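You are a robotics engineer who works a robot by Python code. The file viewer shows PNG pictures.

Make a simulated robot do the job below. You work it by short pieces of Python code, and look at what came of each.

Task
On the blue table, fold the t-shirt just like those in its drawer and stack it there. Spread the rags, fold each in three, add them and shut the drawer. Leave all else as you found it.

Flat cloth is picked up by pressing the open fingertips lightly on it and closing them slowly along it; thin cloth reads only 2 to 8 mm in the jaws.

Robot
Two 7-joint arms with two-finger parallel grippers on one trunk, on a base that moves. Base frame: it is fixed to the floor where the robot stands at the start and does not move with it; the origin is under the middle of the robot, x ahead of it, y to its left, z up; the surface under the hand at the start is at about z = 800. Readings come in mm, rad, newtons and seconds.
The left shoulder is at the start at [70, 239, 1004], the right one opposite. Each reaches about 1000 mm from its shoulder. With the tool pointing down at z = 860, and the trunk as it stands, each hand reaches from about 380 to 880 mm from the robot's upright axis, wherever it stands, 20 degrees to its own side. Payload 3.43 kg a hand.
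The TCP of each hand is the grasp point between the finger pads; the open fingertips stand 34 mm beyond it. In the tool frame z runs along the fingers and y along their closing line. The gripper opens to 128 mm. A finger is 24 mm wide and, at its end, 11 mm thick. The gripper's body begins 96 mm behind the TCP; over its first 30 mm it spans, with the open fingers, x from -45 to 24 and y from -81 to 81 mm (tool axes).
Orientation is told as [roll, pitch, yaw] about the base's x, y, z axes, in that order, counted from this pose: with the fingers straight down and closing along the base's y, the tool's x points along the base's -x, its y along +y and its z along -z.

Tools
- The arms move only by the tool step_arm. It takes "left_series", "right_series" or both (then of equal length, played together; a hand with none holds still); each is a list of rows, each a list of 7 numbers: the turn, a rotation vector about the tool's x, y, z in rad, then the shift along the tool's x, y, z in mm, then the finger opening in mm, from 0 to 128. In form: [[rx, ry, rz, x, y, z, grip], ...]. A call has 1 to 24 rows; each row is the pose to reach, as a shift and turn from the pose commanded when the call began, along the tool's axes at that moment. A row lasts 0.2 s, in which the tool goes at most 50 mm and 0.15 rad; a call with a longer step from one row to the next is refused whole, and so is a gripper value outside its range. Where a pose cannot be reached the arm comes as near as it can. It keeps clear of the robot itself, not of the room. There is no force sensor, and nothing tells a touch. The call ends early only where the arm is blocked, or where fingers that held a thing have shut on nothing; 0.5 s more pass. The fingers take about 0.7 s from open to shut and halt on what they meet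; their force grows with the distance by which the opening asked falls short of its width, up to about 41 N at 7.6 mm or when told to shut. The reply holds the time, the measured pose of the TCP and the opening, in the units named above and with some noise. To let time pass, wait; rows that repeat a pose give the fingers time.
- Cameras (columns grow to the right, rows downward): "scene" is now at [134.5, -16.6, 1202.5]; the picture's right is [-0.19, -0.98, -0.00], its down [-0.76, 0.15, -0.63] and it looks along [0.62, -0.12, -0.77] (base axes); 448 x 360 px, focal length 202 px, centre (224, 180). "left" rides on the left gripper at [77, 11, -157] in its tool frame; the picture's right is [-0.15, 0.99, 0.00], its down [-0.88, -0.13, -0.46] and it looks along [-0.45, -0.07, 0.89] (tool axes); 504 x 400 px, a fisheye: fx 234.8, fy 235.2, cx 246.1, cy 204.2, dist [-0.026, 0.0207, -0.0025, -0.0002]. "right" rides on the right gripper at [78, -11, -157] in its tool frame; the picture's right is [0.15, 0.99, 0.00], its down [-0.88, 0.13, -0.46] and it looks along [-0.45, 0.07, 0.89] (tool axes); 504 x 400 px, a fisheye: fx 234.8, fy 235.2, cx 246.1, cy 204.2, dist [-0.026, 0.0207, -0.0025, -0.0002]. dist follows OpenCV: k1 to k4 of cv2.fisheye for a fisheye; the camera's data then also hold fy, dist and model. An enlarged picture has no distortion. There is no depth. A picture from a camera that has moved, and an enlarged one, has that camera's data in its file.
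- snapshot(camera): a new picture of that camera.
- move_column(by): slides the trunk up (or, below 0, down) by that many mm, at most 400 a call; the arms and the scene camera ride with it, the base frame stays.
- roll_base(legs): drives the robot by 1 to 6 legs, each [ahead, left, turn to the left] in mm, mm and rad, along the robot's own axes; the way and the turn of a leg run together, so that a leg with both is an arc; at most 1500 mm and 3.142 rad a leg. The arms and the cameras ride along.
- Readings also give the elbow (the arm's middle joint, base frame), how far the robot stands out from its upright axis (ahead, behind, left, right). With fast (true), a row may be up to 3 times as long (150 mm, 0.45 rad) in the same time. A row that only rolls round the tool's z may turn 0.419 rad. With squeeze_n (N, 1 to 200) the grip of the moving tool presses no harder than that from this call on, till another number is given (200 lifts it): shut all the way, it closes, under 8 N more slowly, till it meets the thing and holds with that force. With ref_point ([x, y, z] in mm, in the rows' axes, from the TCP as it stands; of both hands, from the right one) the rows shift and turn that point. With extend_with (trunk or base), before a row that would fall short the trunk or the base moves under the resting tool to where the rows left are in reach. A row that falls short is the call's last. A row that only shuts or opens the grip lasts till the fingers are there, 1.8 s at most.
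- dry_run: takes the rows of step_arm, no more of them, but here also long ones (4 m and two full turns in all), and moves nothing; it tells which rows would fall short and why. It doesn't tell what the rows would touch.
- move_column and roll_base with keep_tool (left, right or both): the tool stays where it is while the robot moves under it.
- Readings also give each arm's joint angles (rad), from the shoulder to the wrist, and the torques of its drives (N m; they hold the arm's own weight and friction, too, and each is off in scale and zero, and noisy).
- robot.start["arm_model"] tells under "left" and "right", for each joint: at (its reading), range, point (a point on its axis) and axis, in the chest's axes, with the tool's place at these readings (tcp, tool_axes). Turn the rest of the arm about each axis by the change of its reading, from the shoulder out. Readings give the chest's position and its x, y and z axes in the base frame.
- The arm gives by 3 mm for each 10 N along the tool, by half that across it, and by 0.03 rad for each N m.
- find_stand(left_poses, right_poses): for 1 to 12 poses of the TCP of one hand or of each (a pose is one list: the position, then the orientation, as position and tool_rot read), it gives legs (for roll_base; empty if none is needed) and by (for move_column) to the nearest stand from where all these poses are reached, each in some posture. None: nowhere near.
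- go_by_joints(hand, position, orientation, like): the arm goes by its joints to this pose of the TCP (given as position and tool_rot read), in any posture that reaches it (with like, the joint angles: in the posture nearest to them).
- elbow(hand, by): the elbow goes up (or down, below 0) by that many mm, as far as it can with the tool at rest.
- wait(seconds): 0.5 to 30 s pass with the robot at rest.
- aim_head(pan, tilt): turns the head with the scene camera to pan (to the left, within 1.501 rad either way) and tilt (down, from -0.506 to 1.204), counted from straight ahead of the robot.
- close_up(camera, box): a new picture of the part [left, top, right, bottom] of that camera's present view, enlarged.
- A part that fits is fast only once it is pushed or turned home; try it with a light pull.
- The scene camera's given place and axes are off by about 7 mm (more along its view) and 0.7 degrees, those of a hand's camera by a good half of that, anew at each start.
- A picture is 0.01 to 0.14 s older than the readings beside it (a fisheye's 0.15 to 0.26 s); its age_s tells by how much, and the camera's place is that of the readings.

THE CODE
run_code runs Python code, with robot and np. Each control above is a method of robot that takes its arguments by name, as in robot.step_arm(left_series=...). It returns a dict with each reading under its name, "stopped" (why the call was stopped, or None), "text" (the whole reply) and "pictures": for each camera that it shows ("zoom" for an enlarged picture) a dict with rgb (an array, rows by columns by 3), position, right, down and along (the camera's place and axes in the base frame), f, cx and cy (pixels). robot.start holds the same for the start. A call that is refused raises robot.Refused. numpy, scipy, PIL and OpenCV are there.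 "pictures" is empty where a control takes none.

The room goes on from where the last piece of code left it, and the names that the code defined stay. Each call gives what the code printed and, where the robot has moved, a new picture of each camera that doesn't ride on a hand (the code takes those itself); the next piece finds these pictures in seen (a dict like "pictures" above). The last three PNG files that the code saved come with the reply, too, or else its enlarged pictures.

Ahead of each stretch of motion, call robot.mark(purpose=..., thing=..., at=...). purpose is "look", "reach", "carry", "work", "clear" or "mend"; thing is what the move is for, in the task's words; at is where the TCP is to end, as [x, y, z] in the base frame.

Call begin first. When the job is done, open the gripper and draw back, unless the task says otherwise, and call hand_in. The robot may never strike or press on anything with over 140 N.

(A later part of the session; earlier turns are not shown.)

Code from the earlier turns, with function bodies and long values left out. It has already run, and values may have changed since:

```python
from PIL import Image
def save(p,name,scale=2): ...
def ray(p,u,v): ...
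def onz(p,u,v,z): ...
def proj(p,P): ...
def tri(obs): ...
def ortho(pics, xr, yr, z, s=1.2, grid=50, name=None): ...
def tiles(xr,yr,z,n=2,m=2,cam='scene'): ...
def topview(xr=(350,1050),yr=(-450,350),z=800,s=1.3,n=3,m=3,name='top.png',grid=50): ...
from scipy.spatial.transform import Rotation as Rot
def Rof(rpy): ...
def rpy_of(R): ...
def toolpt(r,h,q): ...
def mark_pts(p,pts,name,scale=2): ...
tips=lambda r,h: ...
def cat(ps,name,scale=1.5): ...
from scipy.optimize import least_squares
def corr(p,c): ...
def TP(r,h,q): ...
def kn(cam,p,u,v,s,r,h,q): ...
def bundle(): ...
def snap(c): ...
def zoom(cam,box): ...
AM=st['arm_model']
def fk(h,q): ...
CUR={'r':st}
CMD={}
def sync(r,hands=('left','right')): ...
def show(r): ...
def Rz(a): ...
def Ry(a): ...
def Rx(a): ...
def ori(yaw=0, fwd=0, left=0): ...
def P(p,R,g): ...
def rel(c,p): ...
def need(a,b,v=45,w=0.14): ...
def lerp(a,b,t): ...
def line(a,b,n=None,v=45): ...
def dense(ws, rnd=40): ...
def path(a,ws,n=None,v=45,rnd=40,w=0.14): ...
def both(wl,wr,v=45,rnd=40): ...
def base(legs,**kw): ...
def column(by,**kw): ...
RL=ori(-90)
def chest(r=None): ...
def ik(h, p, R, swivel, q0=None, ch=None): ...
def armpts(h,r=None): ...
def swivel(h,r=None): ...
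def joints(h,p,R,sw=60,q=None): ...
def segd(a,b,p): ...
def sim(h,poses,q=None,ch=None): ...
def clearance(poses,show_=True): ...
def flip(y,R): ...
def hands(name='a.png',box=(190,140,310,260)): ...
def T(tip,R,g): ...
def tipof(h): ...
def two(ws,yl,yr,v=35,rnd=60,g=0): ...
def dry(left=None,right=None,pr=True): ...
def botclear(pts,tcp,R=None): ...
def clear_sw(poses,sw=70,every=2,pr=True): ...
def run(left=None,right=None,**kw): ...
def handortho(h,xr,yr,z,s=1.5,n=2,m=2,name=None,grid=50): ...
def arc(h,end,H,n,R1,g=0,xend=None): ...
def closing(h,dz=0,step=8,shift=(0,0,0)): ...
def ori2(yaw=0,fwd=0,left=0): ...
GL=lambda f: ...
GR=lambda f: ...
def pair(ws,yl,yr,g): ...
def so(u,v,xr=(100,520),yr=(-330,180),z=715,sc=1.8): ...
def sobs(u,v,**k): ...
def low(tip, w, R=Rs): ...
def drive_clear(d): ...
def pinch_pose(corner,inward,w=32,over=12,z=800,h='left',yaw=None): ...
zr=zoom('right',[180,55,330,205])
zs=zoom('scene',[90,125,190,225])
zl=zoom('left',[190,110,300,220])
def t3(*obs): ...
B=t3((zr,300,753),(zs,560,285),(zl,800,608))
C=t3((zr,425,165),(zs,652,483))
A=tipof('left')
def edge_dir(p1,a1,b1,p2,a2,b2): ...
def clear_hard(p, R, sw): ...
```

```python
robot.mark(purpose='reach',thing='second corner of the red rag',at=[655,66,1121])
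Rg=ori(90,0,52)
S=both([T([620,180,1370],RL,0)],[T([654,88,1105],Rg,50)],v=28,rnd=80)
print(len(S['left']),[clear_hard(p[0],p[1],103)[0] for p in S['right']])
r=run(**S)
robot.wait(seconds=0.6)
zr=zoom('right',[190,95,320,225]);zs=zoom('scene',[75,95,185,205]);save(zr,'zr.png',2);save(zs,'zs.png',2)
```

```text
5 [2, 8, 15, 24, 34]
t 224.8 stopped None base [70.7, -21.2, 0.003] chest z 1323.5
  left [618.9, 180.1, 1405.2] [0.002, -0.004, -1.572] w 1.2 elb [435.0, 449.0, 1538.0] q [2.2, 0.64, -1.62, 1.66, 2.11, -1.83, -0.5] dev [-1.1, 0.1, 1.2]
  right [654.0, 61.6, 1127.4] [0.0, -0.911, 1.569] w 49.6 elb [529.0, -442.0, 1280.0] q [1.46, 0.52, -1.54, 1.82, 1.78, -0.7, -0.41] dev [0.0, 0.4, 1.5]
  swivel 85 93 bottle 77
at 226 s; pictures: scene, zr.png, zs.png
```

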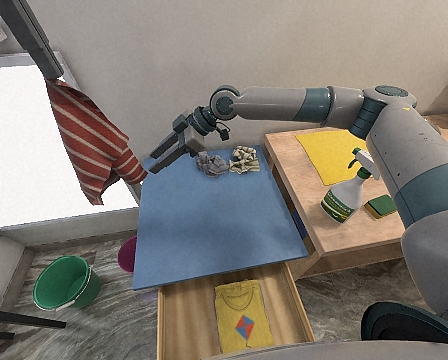

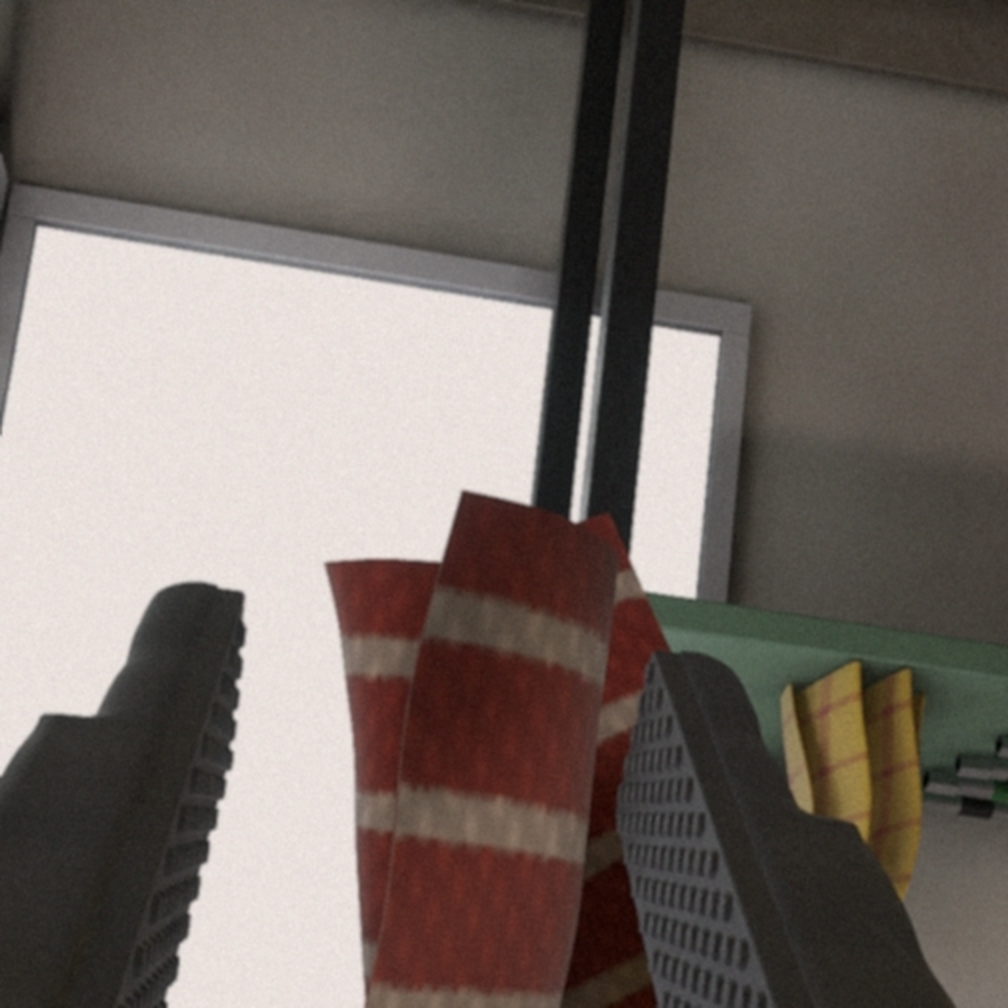

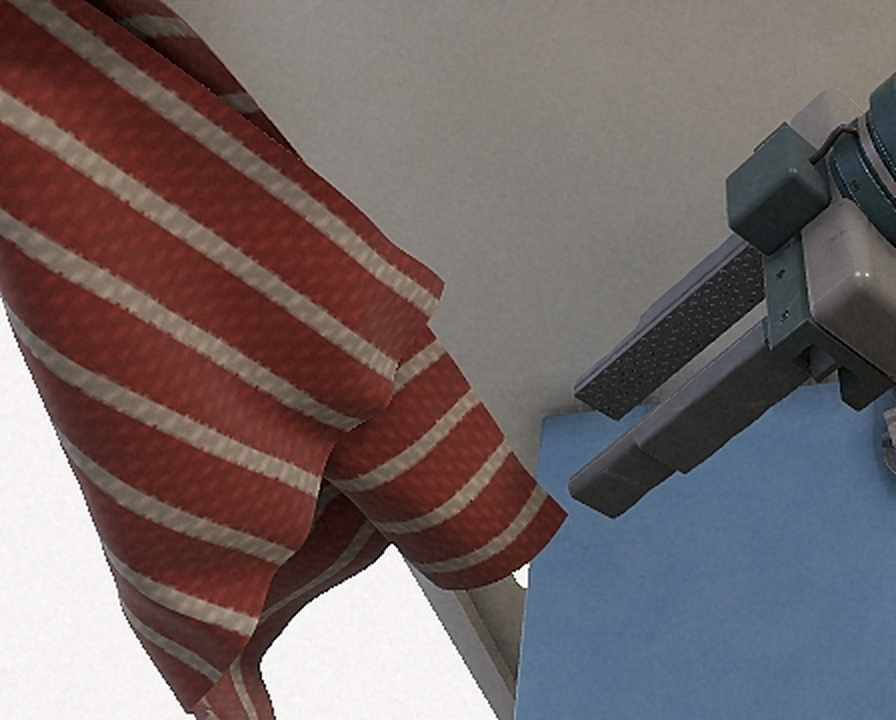

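```python
C=t3((zr,463,491),(zs,567,516));print(C)
print(t3((zr,432,612),(zs,543,490)),t3((zr,397,810),(zs,508,443)))
# bottom edge and first stripe: sample points in the right view, intersect with the scene curve
def curve_x(p1,uv,p2,poly):
    poly=np.array(poly,float);ts=np.linspace(0,len(poly)-1,200);pts=np.stack([np.interp(ts,np.arange(len(poly)),poly[:,i]) for i in (0,1)],1)
    res=[t3((p1,*uv),(p2,*q)) for q in pts];return min(res,key=lambda r:r[1][0])
for uv in [(500,500),(540,510),(575,522)]: print(curve_x(zr,uv,zs,[(567,516),(545,548),(520,570),(490,583),(460,590),(440,587)]))
for uv in [(480,620),(540,635),(590,652)]: print(curve_x(zr,uv,zs,[(543,490),(525,520),(495,548),(460,565),(425,567)]))
print(tipof('right'))
```

```text
(array([ 652.2,  110.2, 1068. ]), [0.8, 0.8])
(array([ 654.3,  116.1, 1084.6]), [0.7, 0.7]) (array([ 656. ,  122.1, 1113.5]), [0.1, 0.1])
(array([ 647.2,  111. , 1068.8]), [0.0, 0.0])
(array([ 640.9,  114.9, 1067.8]), [0.0, 0.0])
(array([ 635.2,  117.8, 1067.6]), [0.0, 0.0])
(array([ 647.6,  117.8, 1084.8]), [0.0, 0.0])
(array([ 638.1,  121.9, 1084.4]), [0.0, 0.0])
(array([ 629.2,  129.9, 1083.2]), [0.0, 0.0])
[ 654.   88. 1105.]
at 226 s; pictures: none, as the robot has not moved
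```

```python
robot.mark(purpose='reach',thing='second corner of the red rag',at=[652,70,1112])
Cc=np.array([652.2,110.2,0]);A0=tipof('left')
L=[T(Cc+Rz(a)@(A0-Cc),ori(-90+a),0) for a in np.linspace(0,-45,7)[1:]]
r=run(left=L,right=line(CMD['right'],T([652,97,1092],Rg,44),6))
robot.wait(seconds=0.8)
zr=zoom('right',[190,115,320,245]);zs=zoom('scene',[75,95,185,205]);save(zr,'zr.png',2);save(zs,'zs.png',2)
```

```text
t 227.7 stopped None base [70.7, -21.2, 0.003] chest z 1322.5
  left [676.5, 181.6, 1405.2] [0.004, -0.002, -2.355] w 1.2 elb [449.0, 419.0, 1546.0] q [2.21, 0.56, -1.73, 1.45, 2.09, -1.81, -1.44] dev [-2.3, -0.7, 1.2]
  right [651.4, 70.6, 1114.6] [0.003, -0.911, 1.574] w 43.7 elb [532.0, -434.0, 1272.0] q [1.44, 0.5, -1.56, 1.81, 1.77, -0.68, -0.42] dev [-0.6, 0.4, 1.7]
  swivel 80 93 bottle 72
at 229 s; pictures: scene, zr.png, zs.png
```

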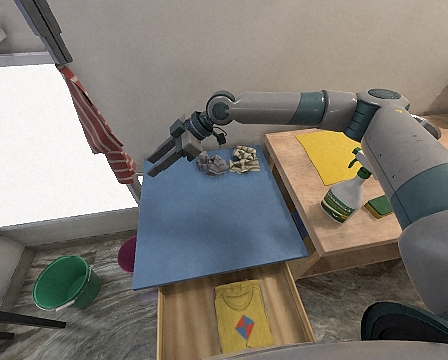

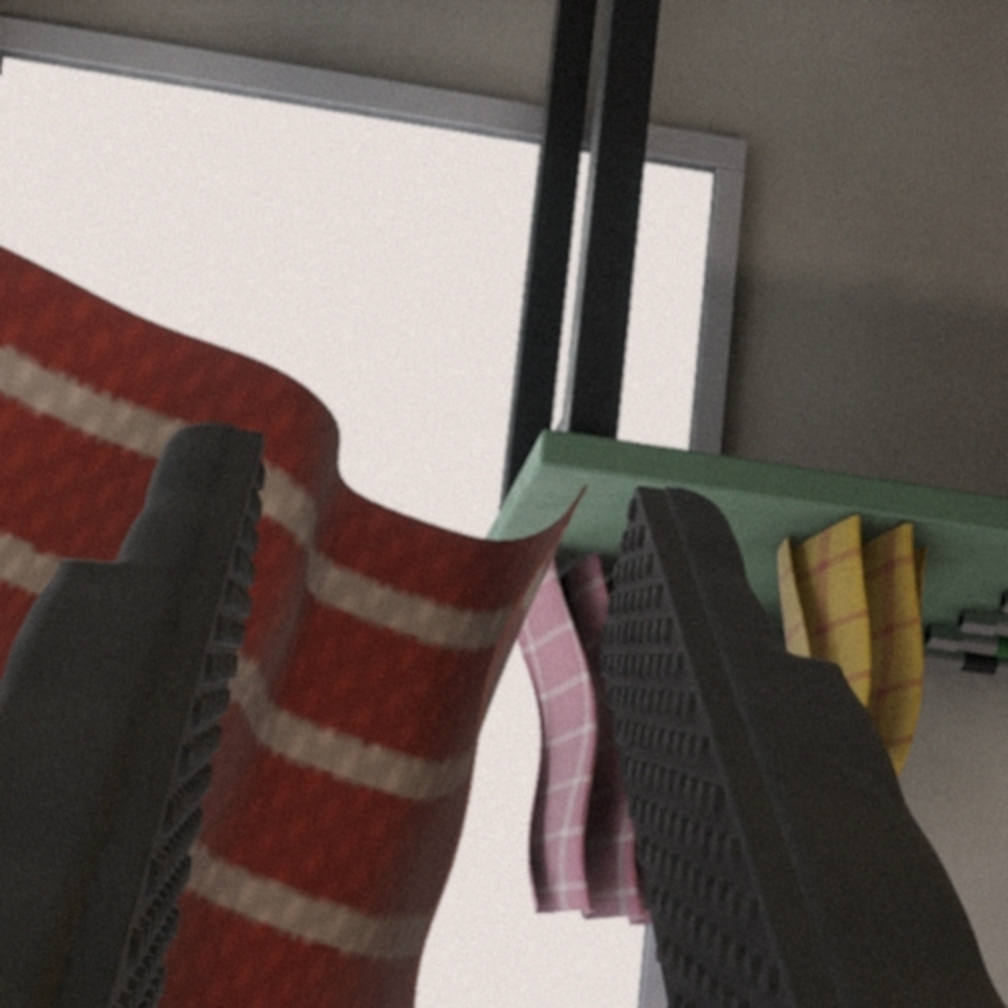

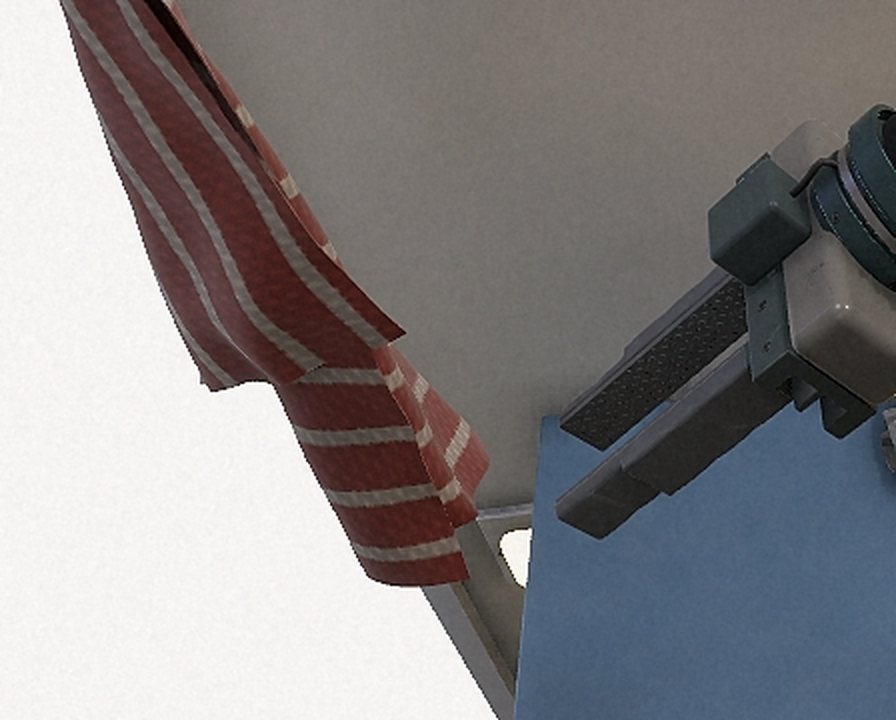

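```python
import time
ims=[]
for i in range(4):
    ims.append(zoom('right',[190,115,320,245]));time.sleep(0.3)
cat(ims,'seq.png',0.9)
zr=zoom('right',[190,115,320,245]);zs=zoom('scene',[75,95,185,205]);save(zr,'zr.png',2);save(zs,'zs.png',2)
```

```text
at 233 s; pictures: seq.png, zr.png, zs.png
```

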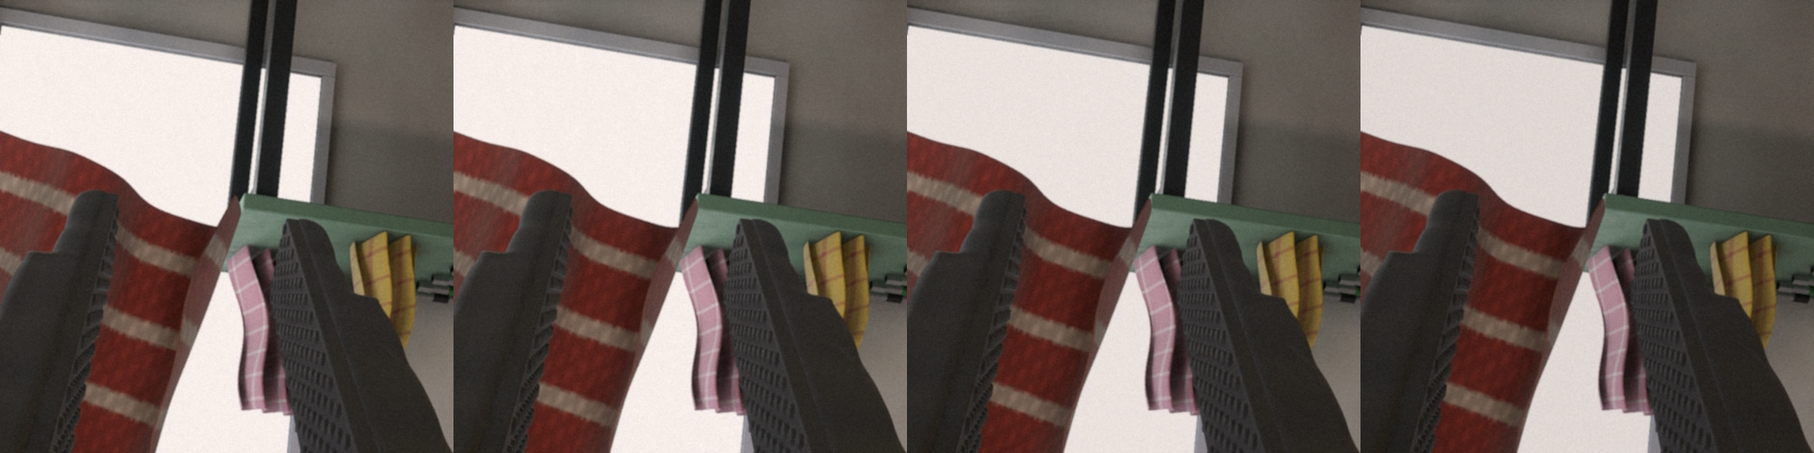

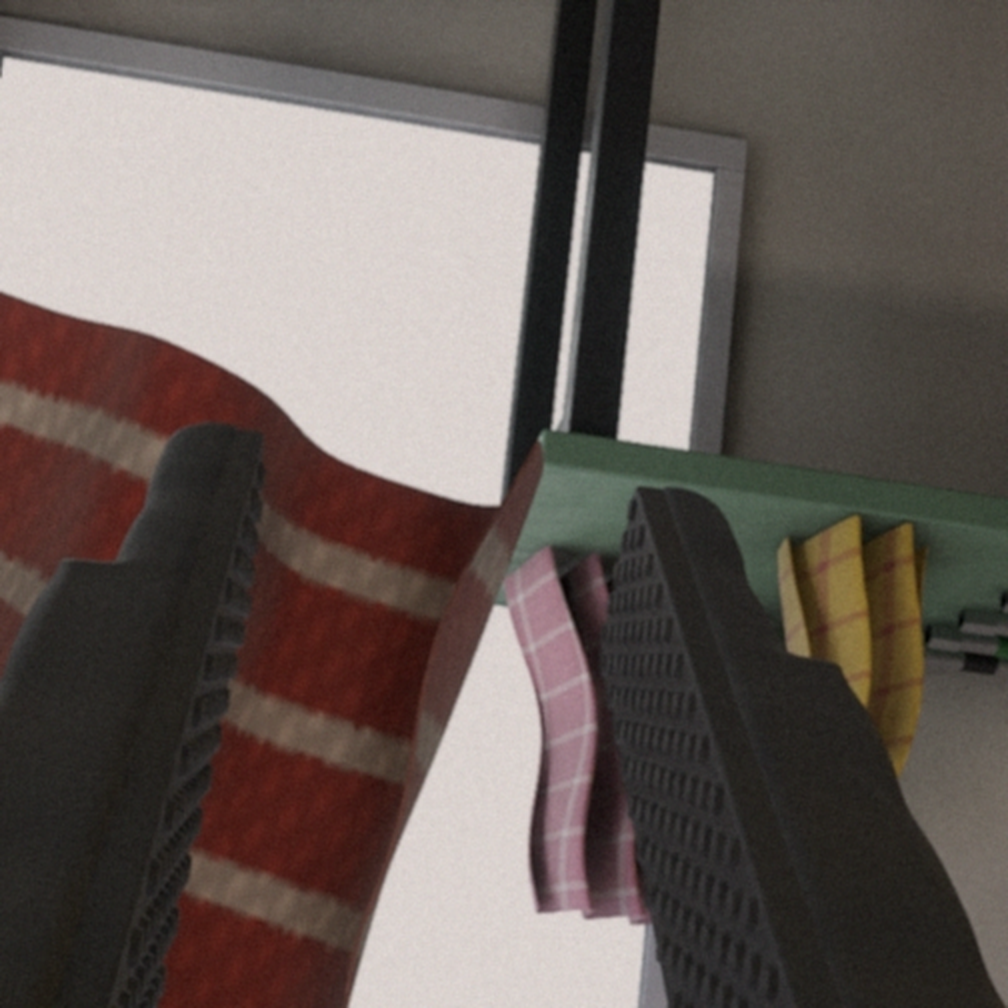

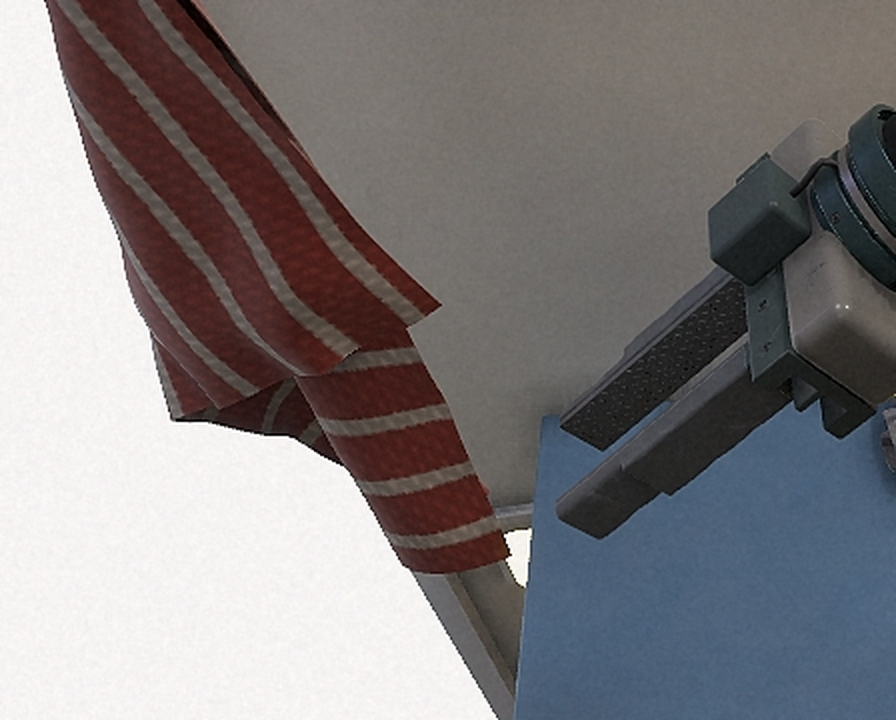

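```python
C=t3((zr,541,437),(zs,511,555));s1=t3((zr,488,552),(zs,498,522));s2=t3((zr,428,735),(zs,471,467));print(C,s1,s2)
tip=C[0]+[4,25,5];print(tip)
assert abs(tip[0]-645)<15 and abs(tip[1]-158)<20
robot.mark(purpose='reach',thing='second corner of the red rag',at=list(T(tip,Rg,0)[0]))
R_=line(CMD['right'],T(tip,Rg,34),3)+[T(tip,Rg,20),T(tip,Rg,6),T(tip,Rg,0),T(tip,Rg,0)]
r=run(right=R_)
zr=zoom('right',[190,115,320,245]);zs=zoom('scene',[75,95,185,205]);cat([zr,zs],'zr.png',2)
```

```text
(array([ 635.4,  134.7, 1064. ]), [0.4, 0.4]) (array([ 640.7,  135.5, 1081.8]), [1.1, 1.1]) (array([ 646.8,  137.7, 1110.2]), [0.1, 0.1])
[ 639.4  159.7 1069. ]
t 235.0 stopped None base [70.7, -21.2, 0.003] chest z 1323.2
  left [677.4, 182.4, 1404.9] [0.005, 0.0, -2.353] w 1.2 elb [449.0, 420.0, 1547.0] q [2.21, 0.56, -1.73, 1.45, 2.09, -1.81, -1.44] dev [-1.4, 0.1, 0.9]
  right [639.7, 133.9, 1091.3] [0.012, -0.909, 1.564] w 1.9 elb [551.0, -379.0, 1263.0] q [1.43, 0.36, -1.6, 1.76, 1.64, -0.62, -0.28] dev [0.3, 1.0, 1.4]
  swivel 80 92 bottle 88
at 235 s; pictures: scene, zr.png
```

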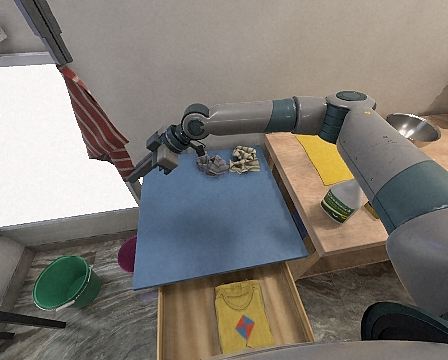

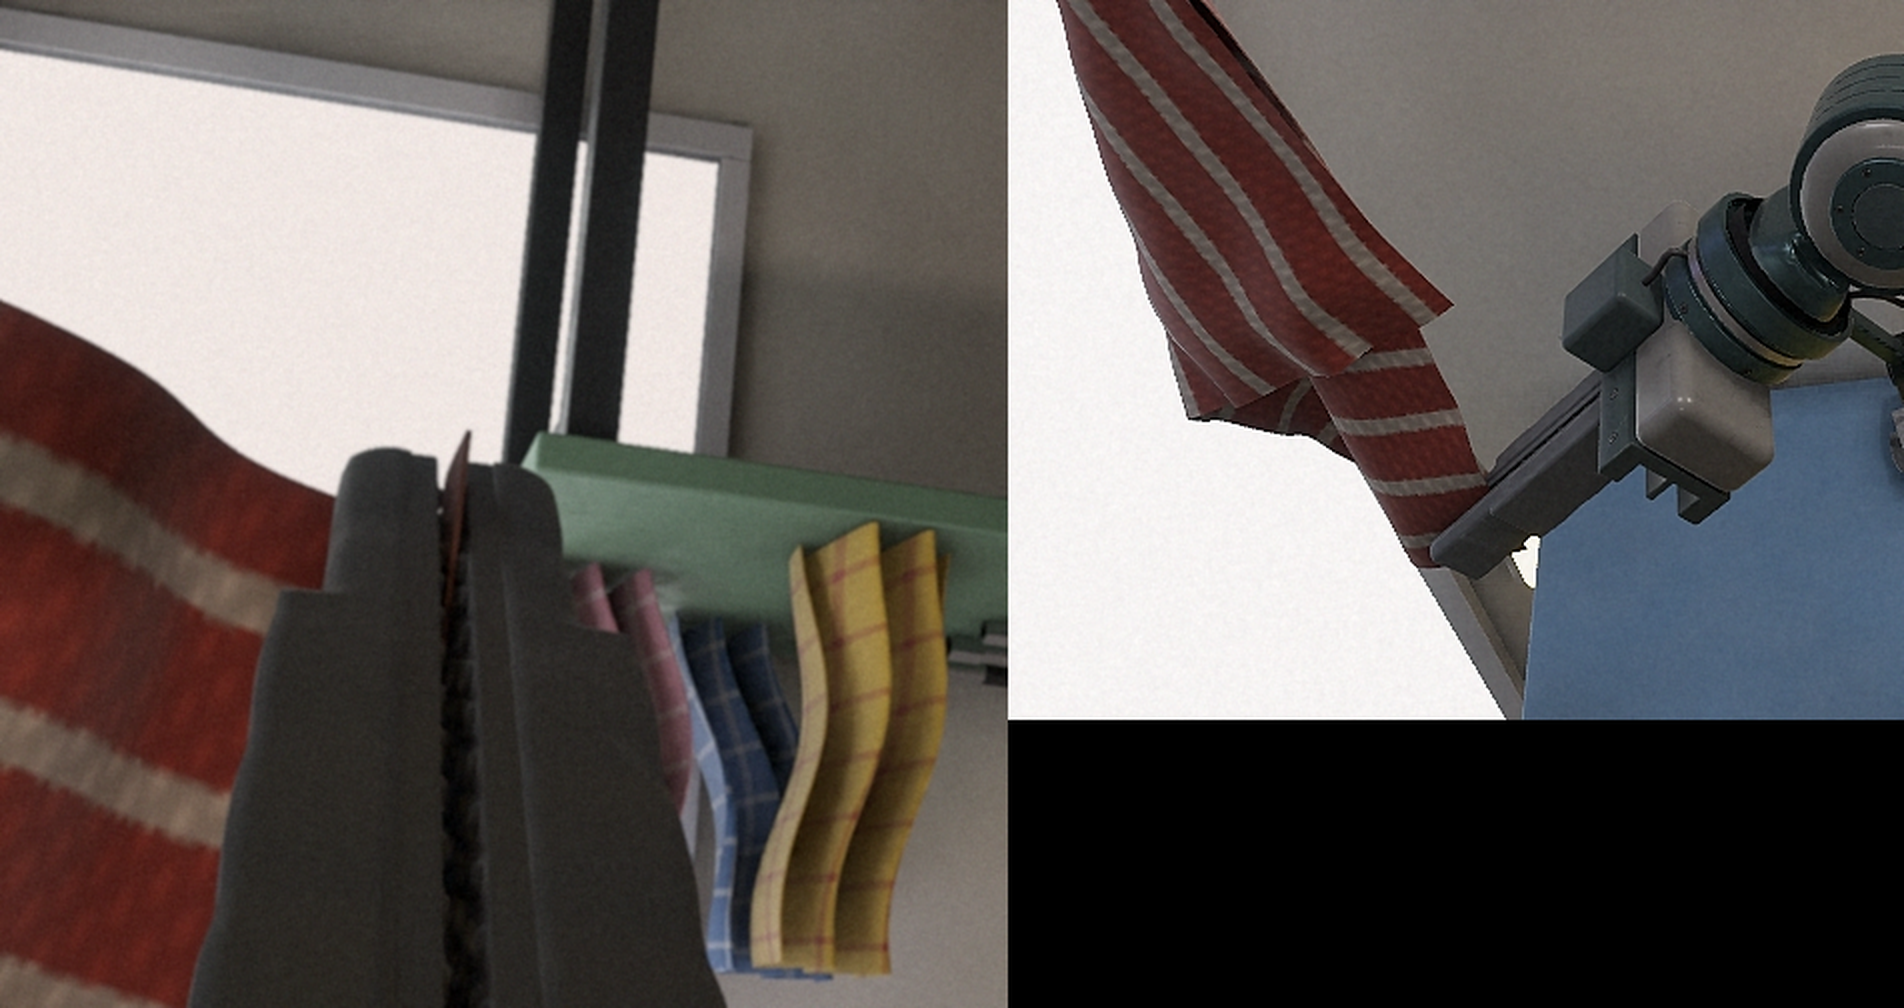

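```python
robot.mark(purpose='work',thing='spread the red rag',at=[700,192,1094])
a0,b0=tipof('left'),tipof('right');a1,b1=np.array([700,192,1060.]),np.array([700,-88,1060.])
def swing(a0,b0,a1,b1,Ra1,Rb1,n,dip=20):
    Ra0,Rb0=CMD['left'][1],CMD['right'][1];d0,d1=a0-b0,a1-b1;l0,l1=np.linalg.norm(d0),np.linalg.norm(d1)
    ax=np.cross(d0,d1);an=np.arctan2(np.linalg.norm(ax),d0@d1);ax/=np.linalg.norm(ax);L=[];R=[]
    for t in np.linspace(0,1,n+1)[1:]:
        s=.5*t+.5*(3*t*t-2*t**3)
        d=Rot.from_rotvec(ax*an*s).apply(d0/l0)*(l0+(l1-l0)*s-dip*np.sin(np.pi*s));m=(a0+b0)/2*(1-s)+(a1+b1)/2*s
        L.append(T(m+d/2,lerp(P(m,Ra0,0),P(m,Ra1,0),s)[1],0));R.append(T(m-d/2,lerp(P(m,Rb0,0),P(m,Rb1,0),s)[1],0))
    return L,R
L,R_=swing(a0,b0,a1,b1,RL,ori(90,0,-10),14)
print([clear_hard(p[0],p[1],95)[0] for p in R_[::2]])
r=run(left=L,right=R_)
robot.wait(seconds=1)
zs=zoom('scene',[110,120,280,260]);save(zs,'zs.png',2)
```

```text
[73, 74, 82, 94, 108, 121, 133]
t 239.6 stopped None base [70.7, -21.2, 0.003] chest z 1322.9
  left [698.5, 191.6, 1095.1] [0.0, -0.004, -1.574] w 1.2 elb [491.0, 451.0, 1415.0] q [1.86, 0.64, -1.98, 1.73, 1.77, -1.31, -0.56] dev [-1.5, -0.4, 1.1]
  right [700.4, -80.9, 1094.6] [0.005, 0.171, 1.574] w 1.9 elb [555.0, -338.0, 1414.0] q [1.81, 0.26, -1.92, 1.56, 1.76, -1.46, -0.34] dev [0.4, 1.2, 1.1]
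  swivel 71 69 bottle 236
at 241 s; pictures: scene, zs.png
```

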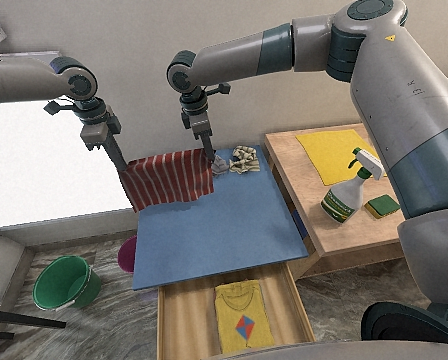

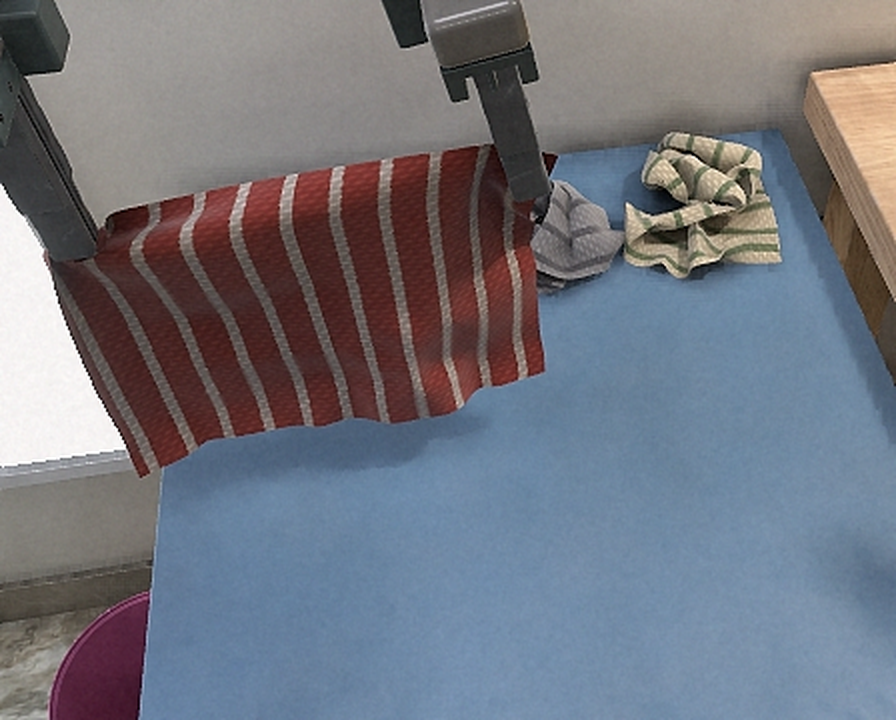

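```python
def onx(p,u,v,x):
    o,d=ray(p,u/2,v/2);return (o+d*(x-o[0])/d[0]).round()
for uv in [(140,476),(545,373),(330,420),(557,155),(48,258),(300,173)]: print(uv,onx(zs,*uv,700))
a=zoom('left',[150,60,350,260]);b=zoom('right',[150,60,350,260]);cat([a,b],'h.png',1.8)
```

```text
(140, 476) [700. 241. 800.]
(545, 373) [700. -89. 855.]
(330, 420) [700.  83. 836.]
(557, 155) [ 700. -106. 1083.]
(48, 258) [ 700.  212. 1052.]
(300, 173) [ 700.   50. 1095.]
at 241 s; pictures: h.png
```

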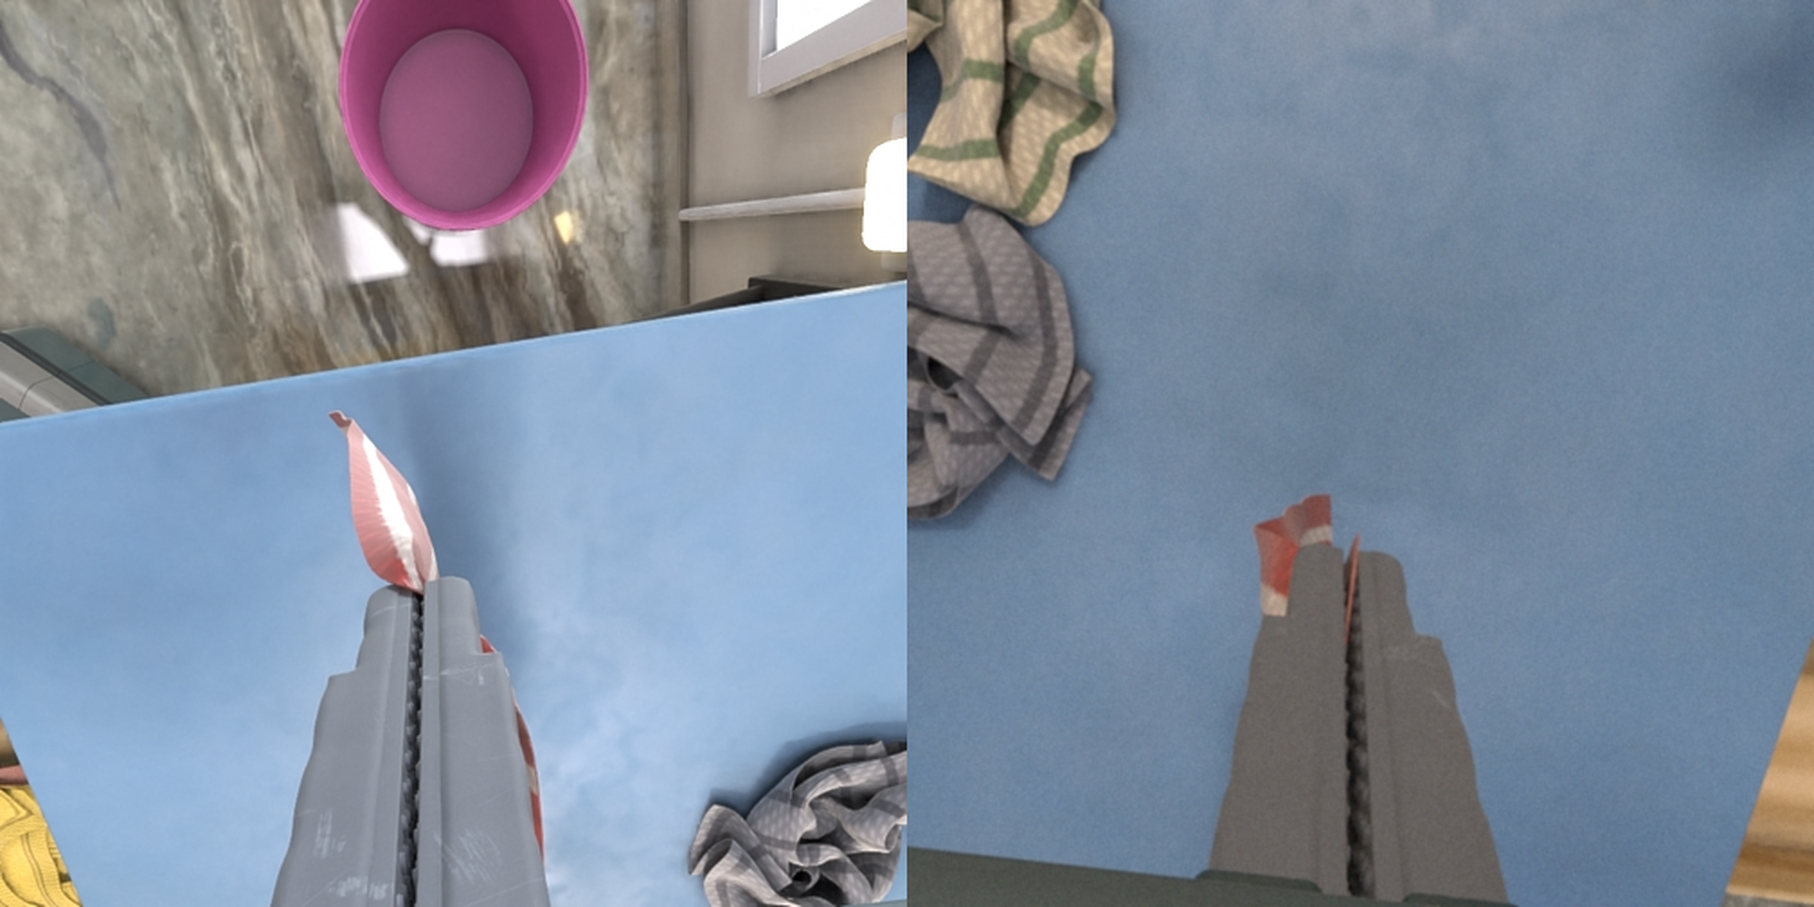

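```python
def laydown(yl,yr,x0,hang,xe,tl=0,tr=0):
    ws=[(x0,800+hang+5,0),(x0-40,800+hang-32,8),((x0+xe)/2-15,800+hang*0.42,24),(xe+22,820,33),(xe,812,35)]
    return both([T([x,yl,z],ori(-90,t,tl),0) for x,z,t in ws],[T([x,yr,z],ori(90,t,tr),0) for x,z,t in ws],v=26,rnd=40)
S=laydown(172,-110,692,205,465,0,-8)
print(len(S['left']),[clear_hard(p[0],p[1],90)[0] for p in S['right'][::2]])
robot.mark(purpose='work',thing='spread the red rag',at=list(S['left'][-1][0]))
r=run(**S)
zs=zoom('scene',[110,150,290,310]);save(zs,'zs.png',2)
hands('h.png',(160,110,340,290))
```

```text
15 [134, 99, 72, 47, 29, 26, 41, 74]
t 244.3 stopped None base [70.7, -21.2, 0.003] chest z 1322.8
  left [444.5, 171.4, 840.6] [0.611, -0.005, -1.573] w 1.2 elb [424.0, 475.0, 1126.0] q [1.02, 0.7, -2.19, 2.44, -0.02, -1.65, 0.45] dev [-1.0, -0.6, 0.7]
  right [445.1, -105.4, 840.2] [-0.609, 0.138, 1.572] w 1.9 elb [542.0, -283.0, 1166.0] q [1.25, 0.11, -2.4, 2.31, 0.44, -1.81, 0.9] dev [-0.4, 0.7, 0.6]
  swivel 78 73 bottle 128
at 244 s; pictures: scene, zs.png, h.png
```

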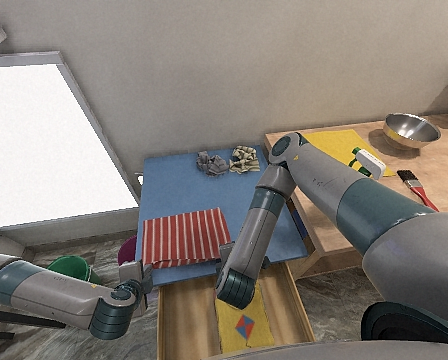

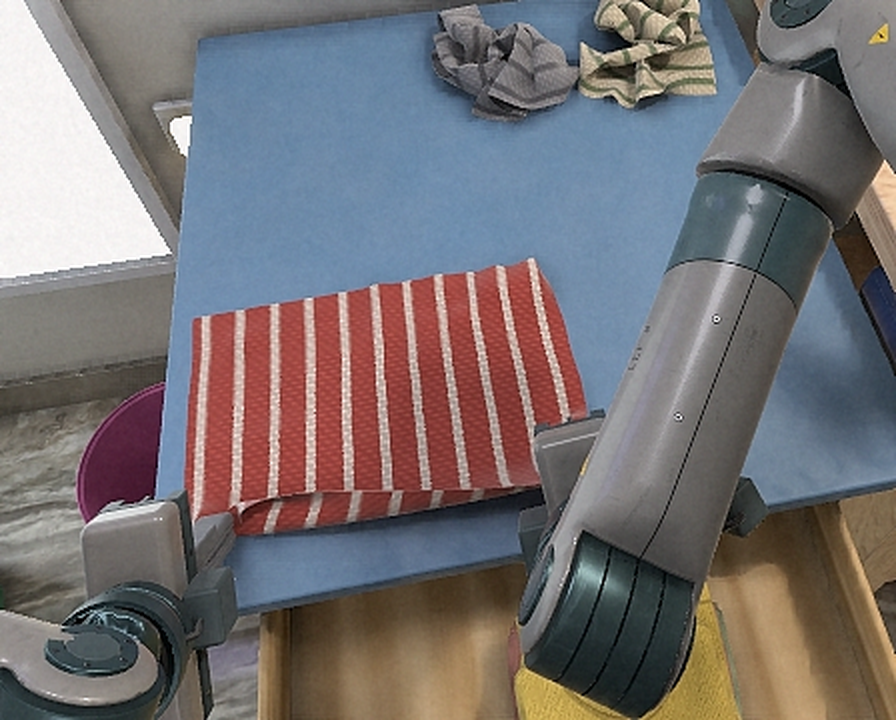

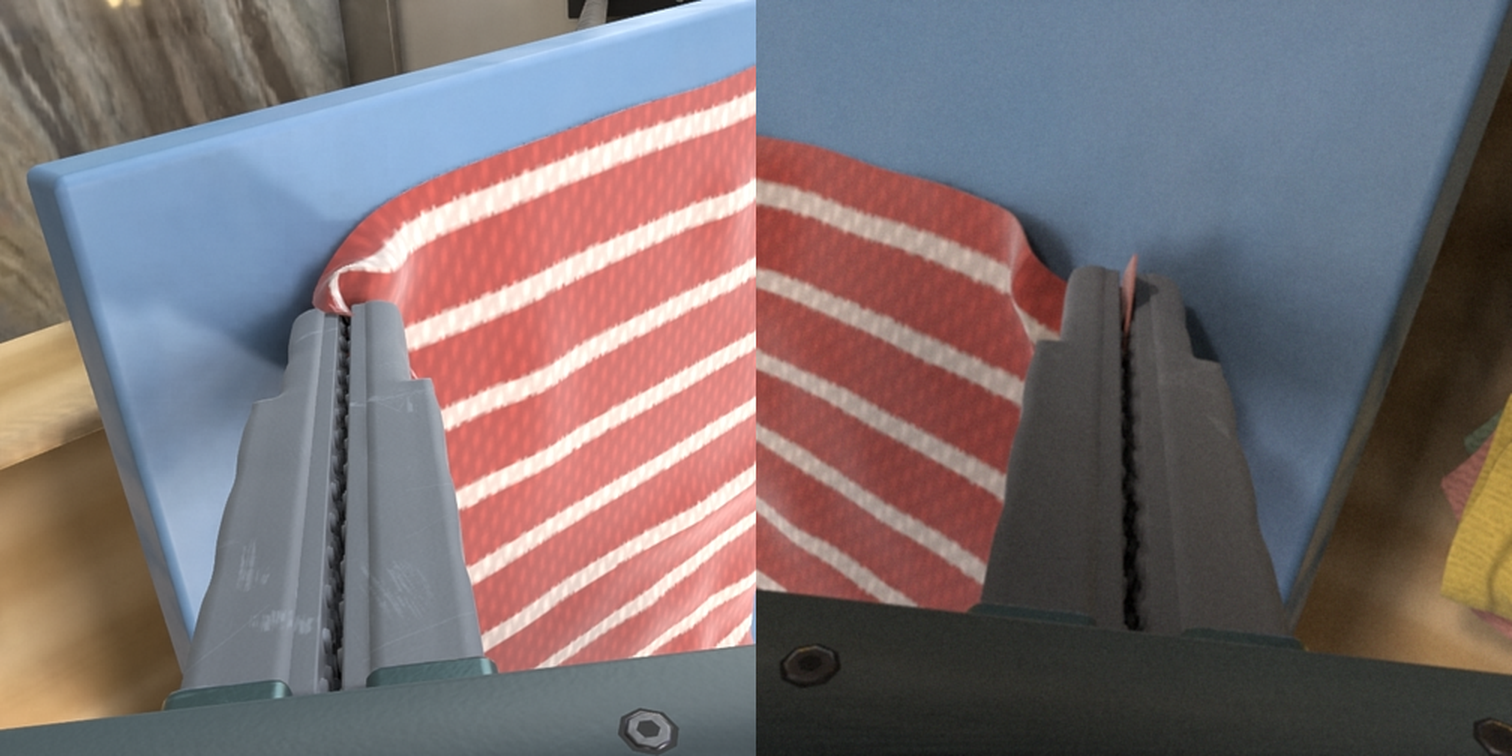

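```python
def letgo(yl,yr,xe,tl=0,tr=0):
    ws=[(xe-6,813,31,14),(xe-14,812,25,26),(xe-32,809,20,28),(xe-52,809,17,28),(xe-58,830,12,28),(xe-35,875,4,28)]
    return dict(left=[T([x,yl,z],ori(-90,t,tl*t/35),g) for x,z,t,g in ws],right=[T([x,yr,z],ori(90,t,tr*t/35),g) for x,z,t,g in ws])
S=letgo(172,-110,465,0,-8)
robot.mark(purpose='clear',thing='red rag',at=list(S['left'][-1][0]))
r=run(**S)
zs=zoom('scene',[110,150,290,310]);save(zs,'zs.png',2)
pl,pr=hands('h.png',(130,70,370,310))
```

```text
Traceback (most recent call last):
  File "code115", line 6, in <module>
    r=run(**S)
  File "code41", line 18, in run
    return _run(left,right,**kw)
  File "code38", line 8, in run
    r=robot.step_arm(**{h+'_series':[rel(CMD[h],p) for p in s[i:j]] for h,s in S.items()},**kw)
Refused: row 6 steps farther than a row can; nothing moved
at 244 s; pictures: scene
```

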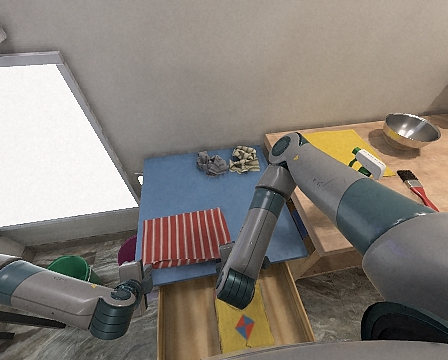

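```python
def letgo(yl,yr,xe,tl=0,tr=0):
    ws=[(xe-6,813,31,14),(xe-14,812,25,26),(xe-32,809,20,28),(xe-52,809,17,28),(xe-58,830,12,28),(xe-42,865,6,28),(xe-15,890,0,28)]
    return dict(left=[T([x,yl,z],ori(-90,t,tl*t/35),g) for x,z,t,g in ws],right=[T([x,yr,z],ori(90,t,tr*t/35),g) for x,z,t,g in ws])
S=letgo(172,-110,465,0,-8)
robot.mark(purpose='clear',thing='red rag',at=list(S['left'][-1][0]))
r=run(**S)
zs=zoom('scene',[110,150,290,310]);save(zs,'zs.png',2)
pl,pr=hands('h.png',(130,70,370,310))
```

```text
t 246.7 stopped None base [70.7, -21.2, 0.003] chest z 1323.9
  left [449.1, 171.5, 925.0] [0.0, -0.002, -1.569] w 26.4 elb [463.0, 496.0, 1256.0] q [1.4, 0.77, -1.96, 2.4, 1.1, -1.33, 0.15] dev [-0.9, -0.5, 1.0]
  right [449.9, -109.6, 924.8] [0.005, -0.002, 1.573] w 28.8 elb [542.0, -413.0, 1281.0] q [1.5, 0.44, -2.05, 2.32, 1.16, -1.25, 0.4] dev [-0.1, 0.4, 0.8]
  swivel 78 74 bottle 87
at 247 s; pictures: scene, zs.png, h.png
```

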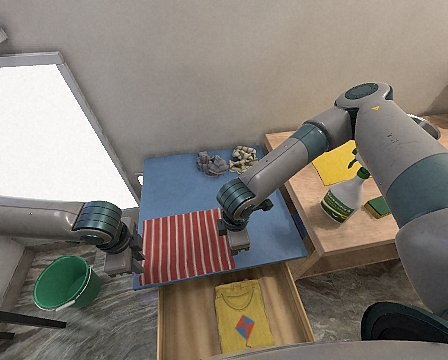

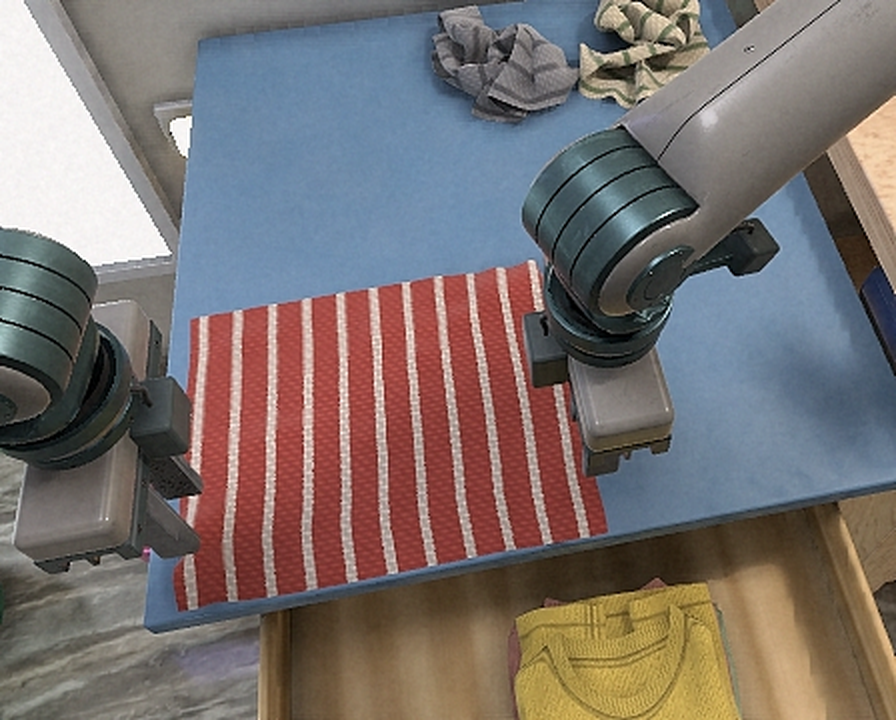

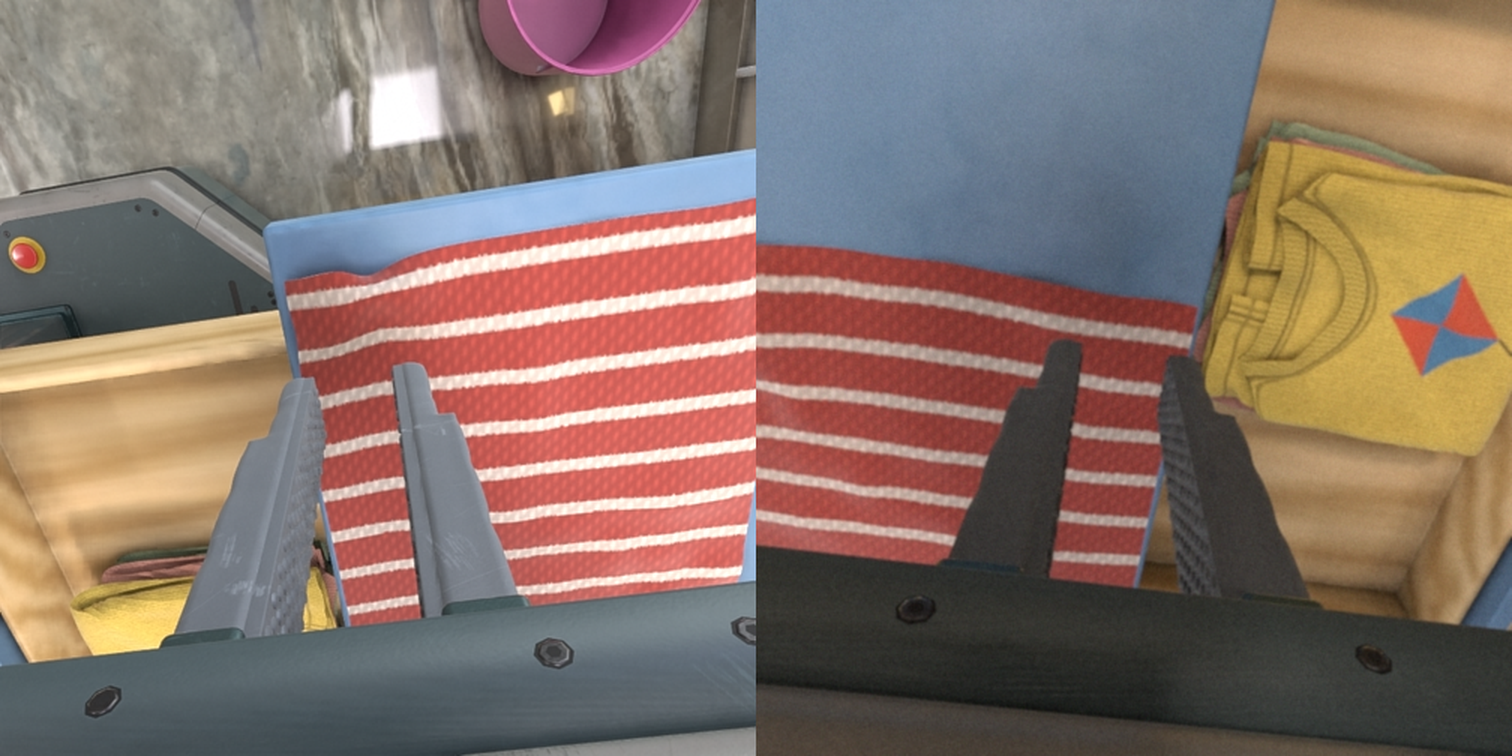

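```python
pl=snap('left');pr=snap('right')
XR,YR=(380,720),(-180,240)
def orth(p,z=802,xr=None,yr=None,s=1.5):
    ortho([p],xr or XR,yr or YR,z,s,20,'_o.png');return np.array(Image.open('_o.png').convert('RGB'))
cat([orth(pl),orth(pr),orth(zs)],'o.png',1)
for uv in [(191,319),(535,260),(607,535),(178,611)]: print(onz(zs,uv[0]/2,uv[1]/2,802).round())
```

```text
[654. 206. 802.]
[ 657. -104.  802.]
[ 407. -116.  802.]
[414. 200. 802.]
at 247 s; pictures: _o.png, o.png
```

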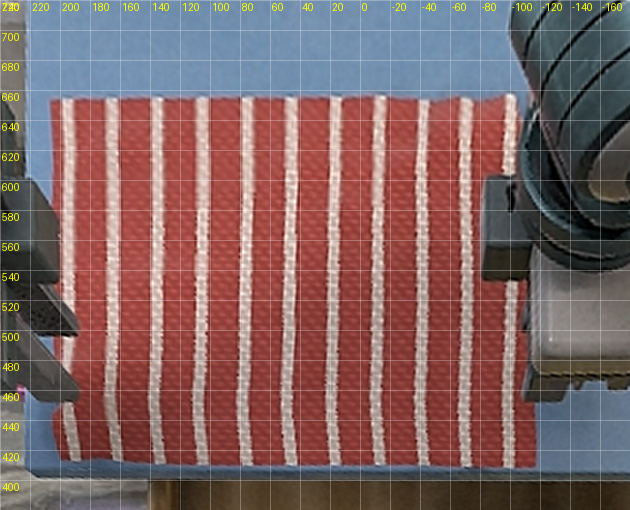

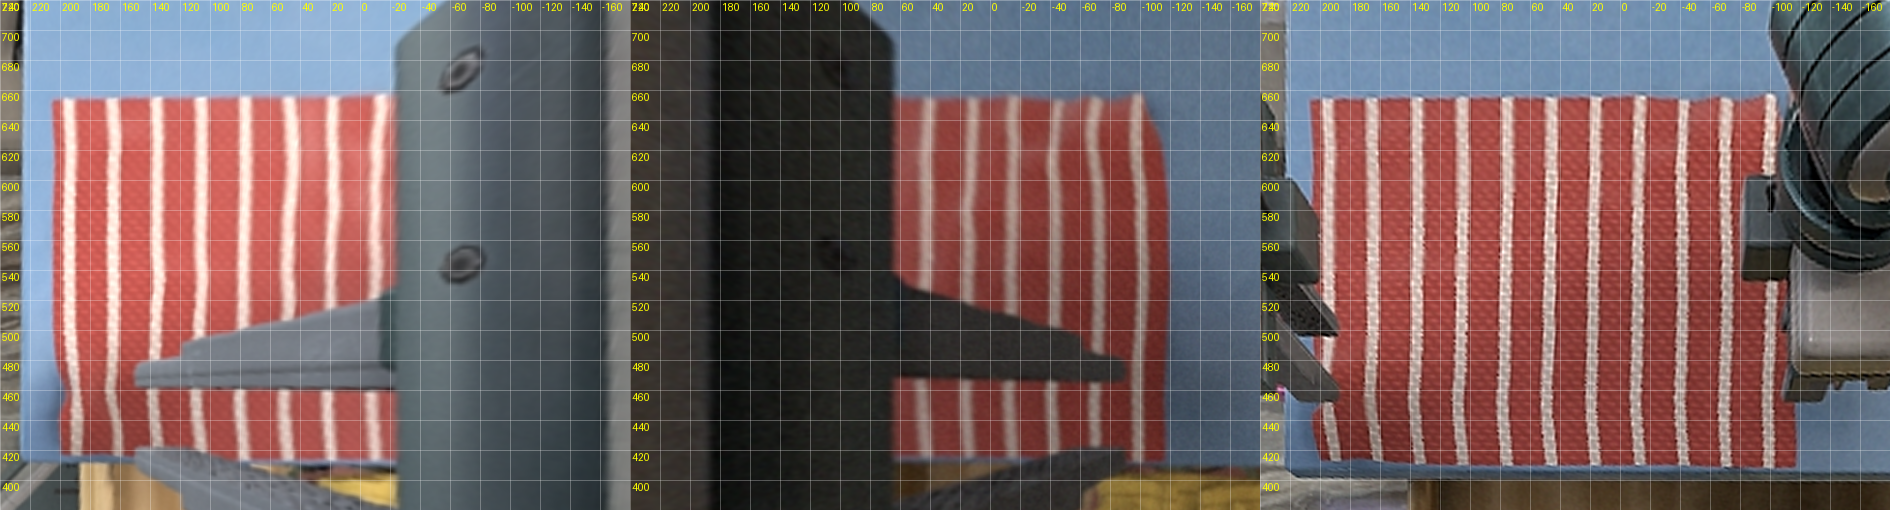

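```python
def NL(t=0): return ori(0,0,t)
def FR(t=0): return ori(180,0,t)
def inl(ws,xn,xf,dyf=0):   # ws: (y,z,tilt,grip)
    return [T([xn,y,z],NL(t),g) for y,z,t,g in ws],[T([xf,y+dyf,z],FR(t),g) for y,z,t,g in ws]
wl=[T([440,40,885],ori(-45),28),T([432,-96,850],NL(),28)]
wr=[T([560,-105,885],ori(135),28),T([635,-96,850],FR(),28)]
S=both(wl,wr,v=40,rnd=80);print(len(S['left']))
a,b=inl([(-96,800,0,28),(60,812,-20,0),(184,800,0,28),(20,812,20,0)],432,635)
dry(left=S['left']+a,right=S['right']+b)
clear_sw(S['right'],80,2)
print([np.linalg.norm(l[0]-r_[0]).round() for l,r_ in zip(S['left'],S['right'])])
```

```text
12
DRY every row is in reach
bottle clearance at swivel 80 [58, 60, 62, 61, 60, 60, 60]
[np.float64(260.0), np.float64(240.0), np.float64(222.0), np.float64(206.0), np.float64(194.0), np.float64(185.0), np.float64(178.0), np.float64(176.0), np.float64(177.0), np.float64(182.0), np.float64(191.0), np.float64(203.0)]
at 247 s; pictures: scene
```

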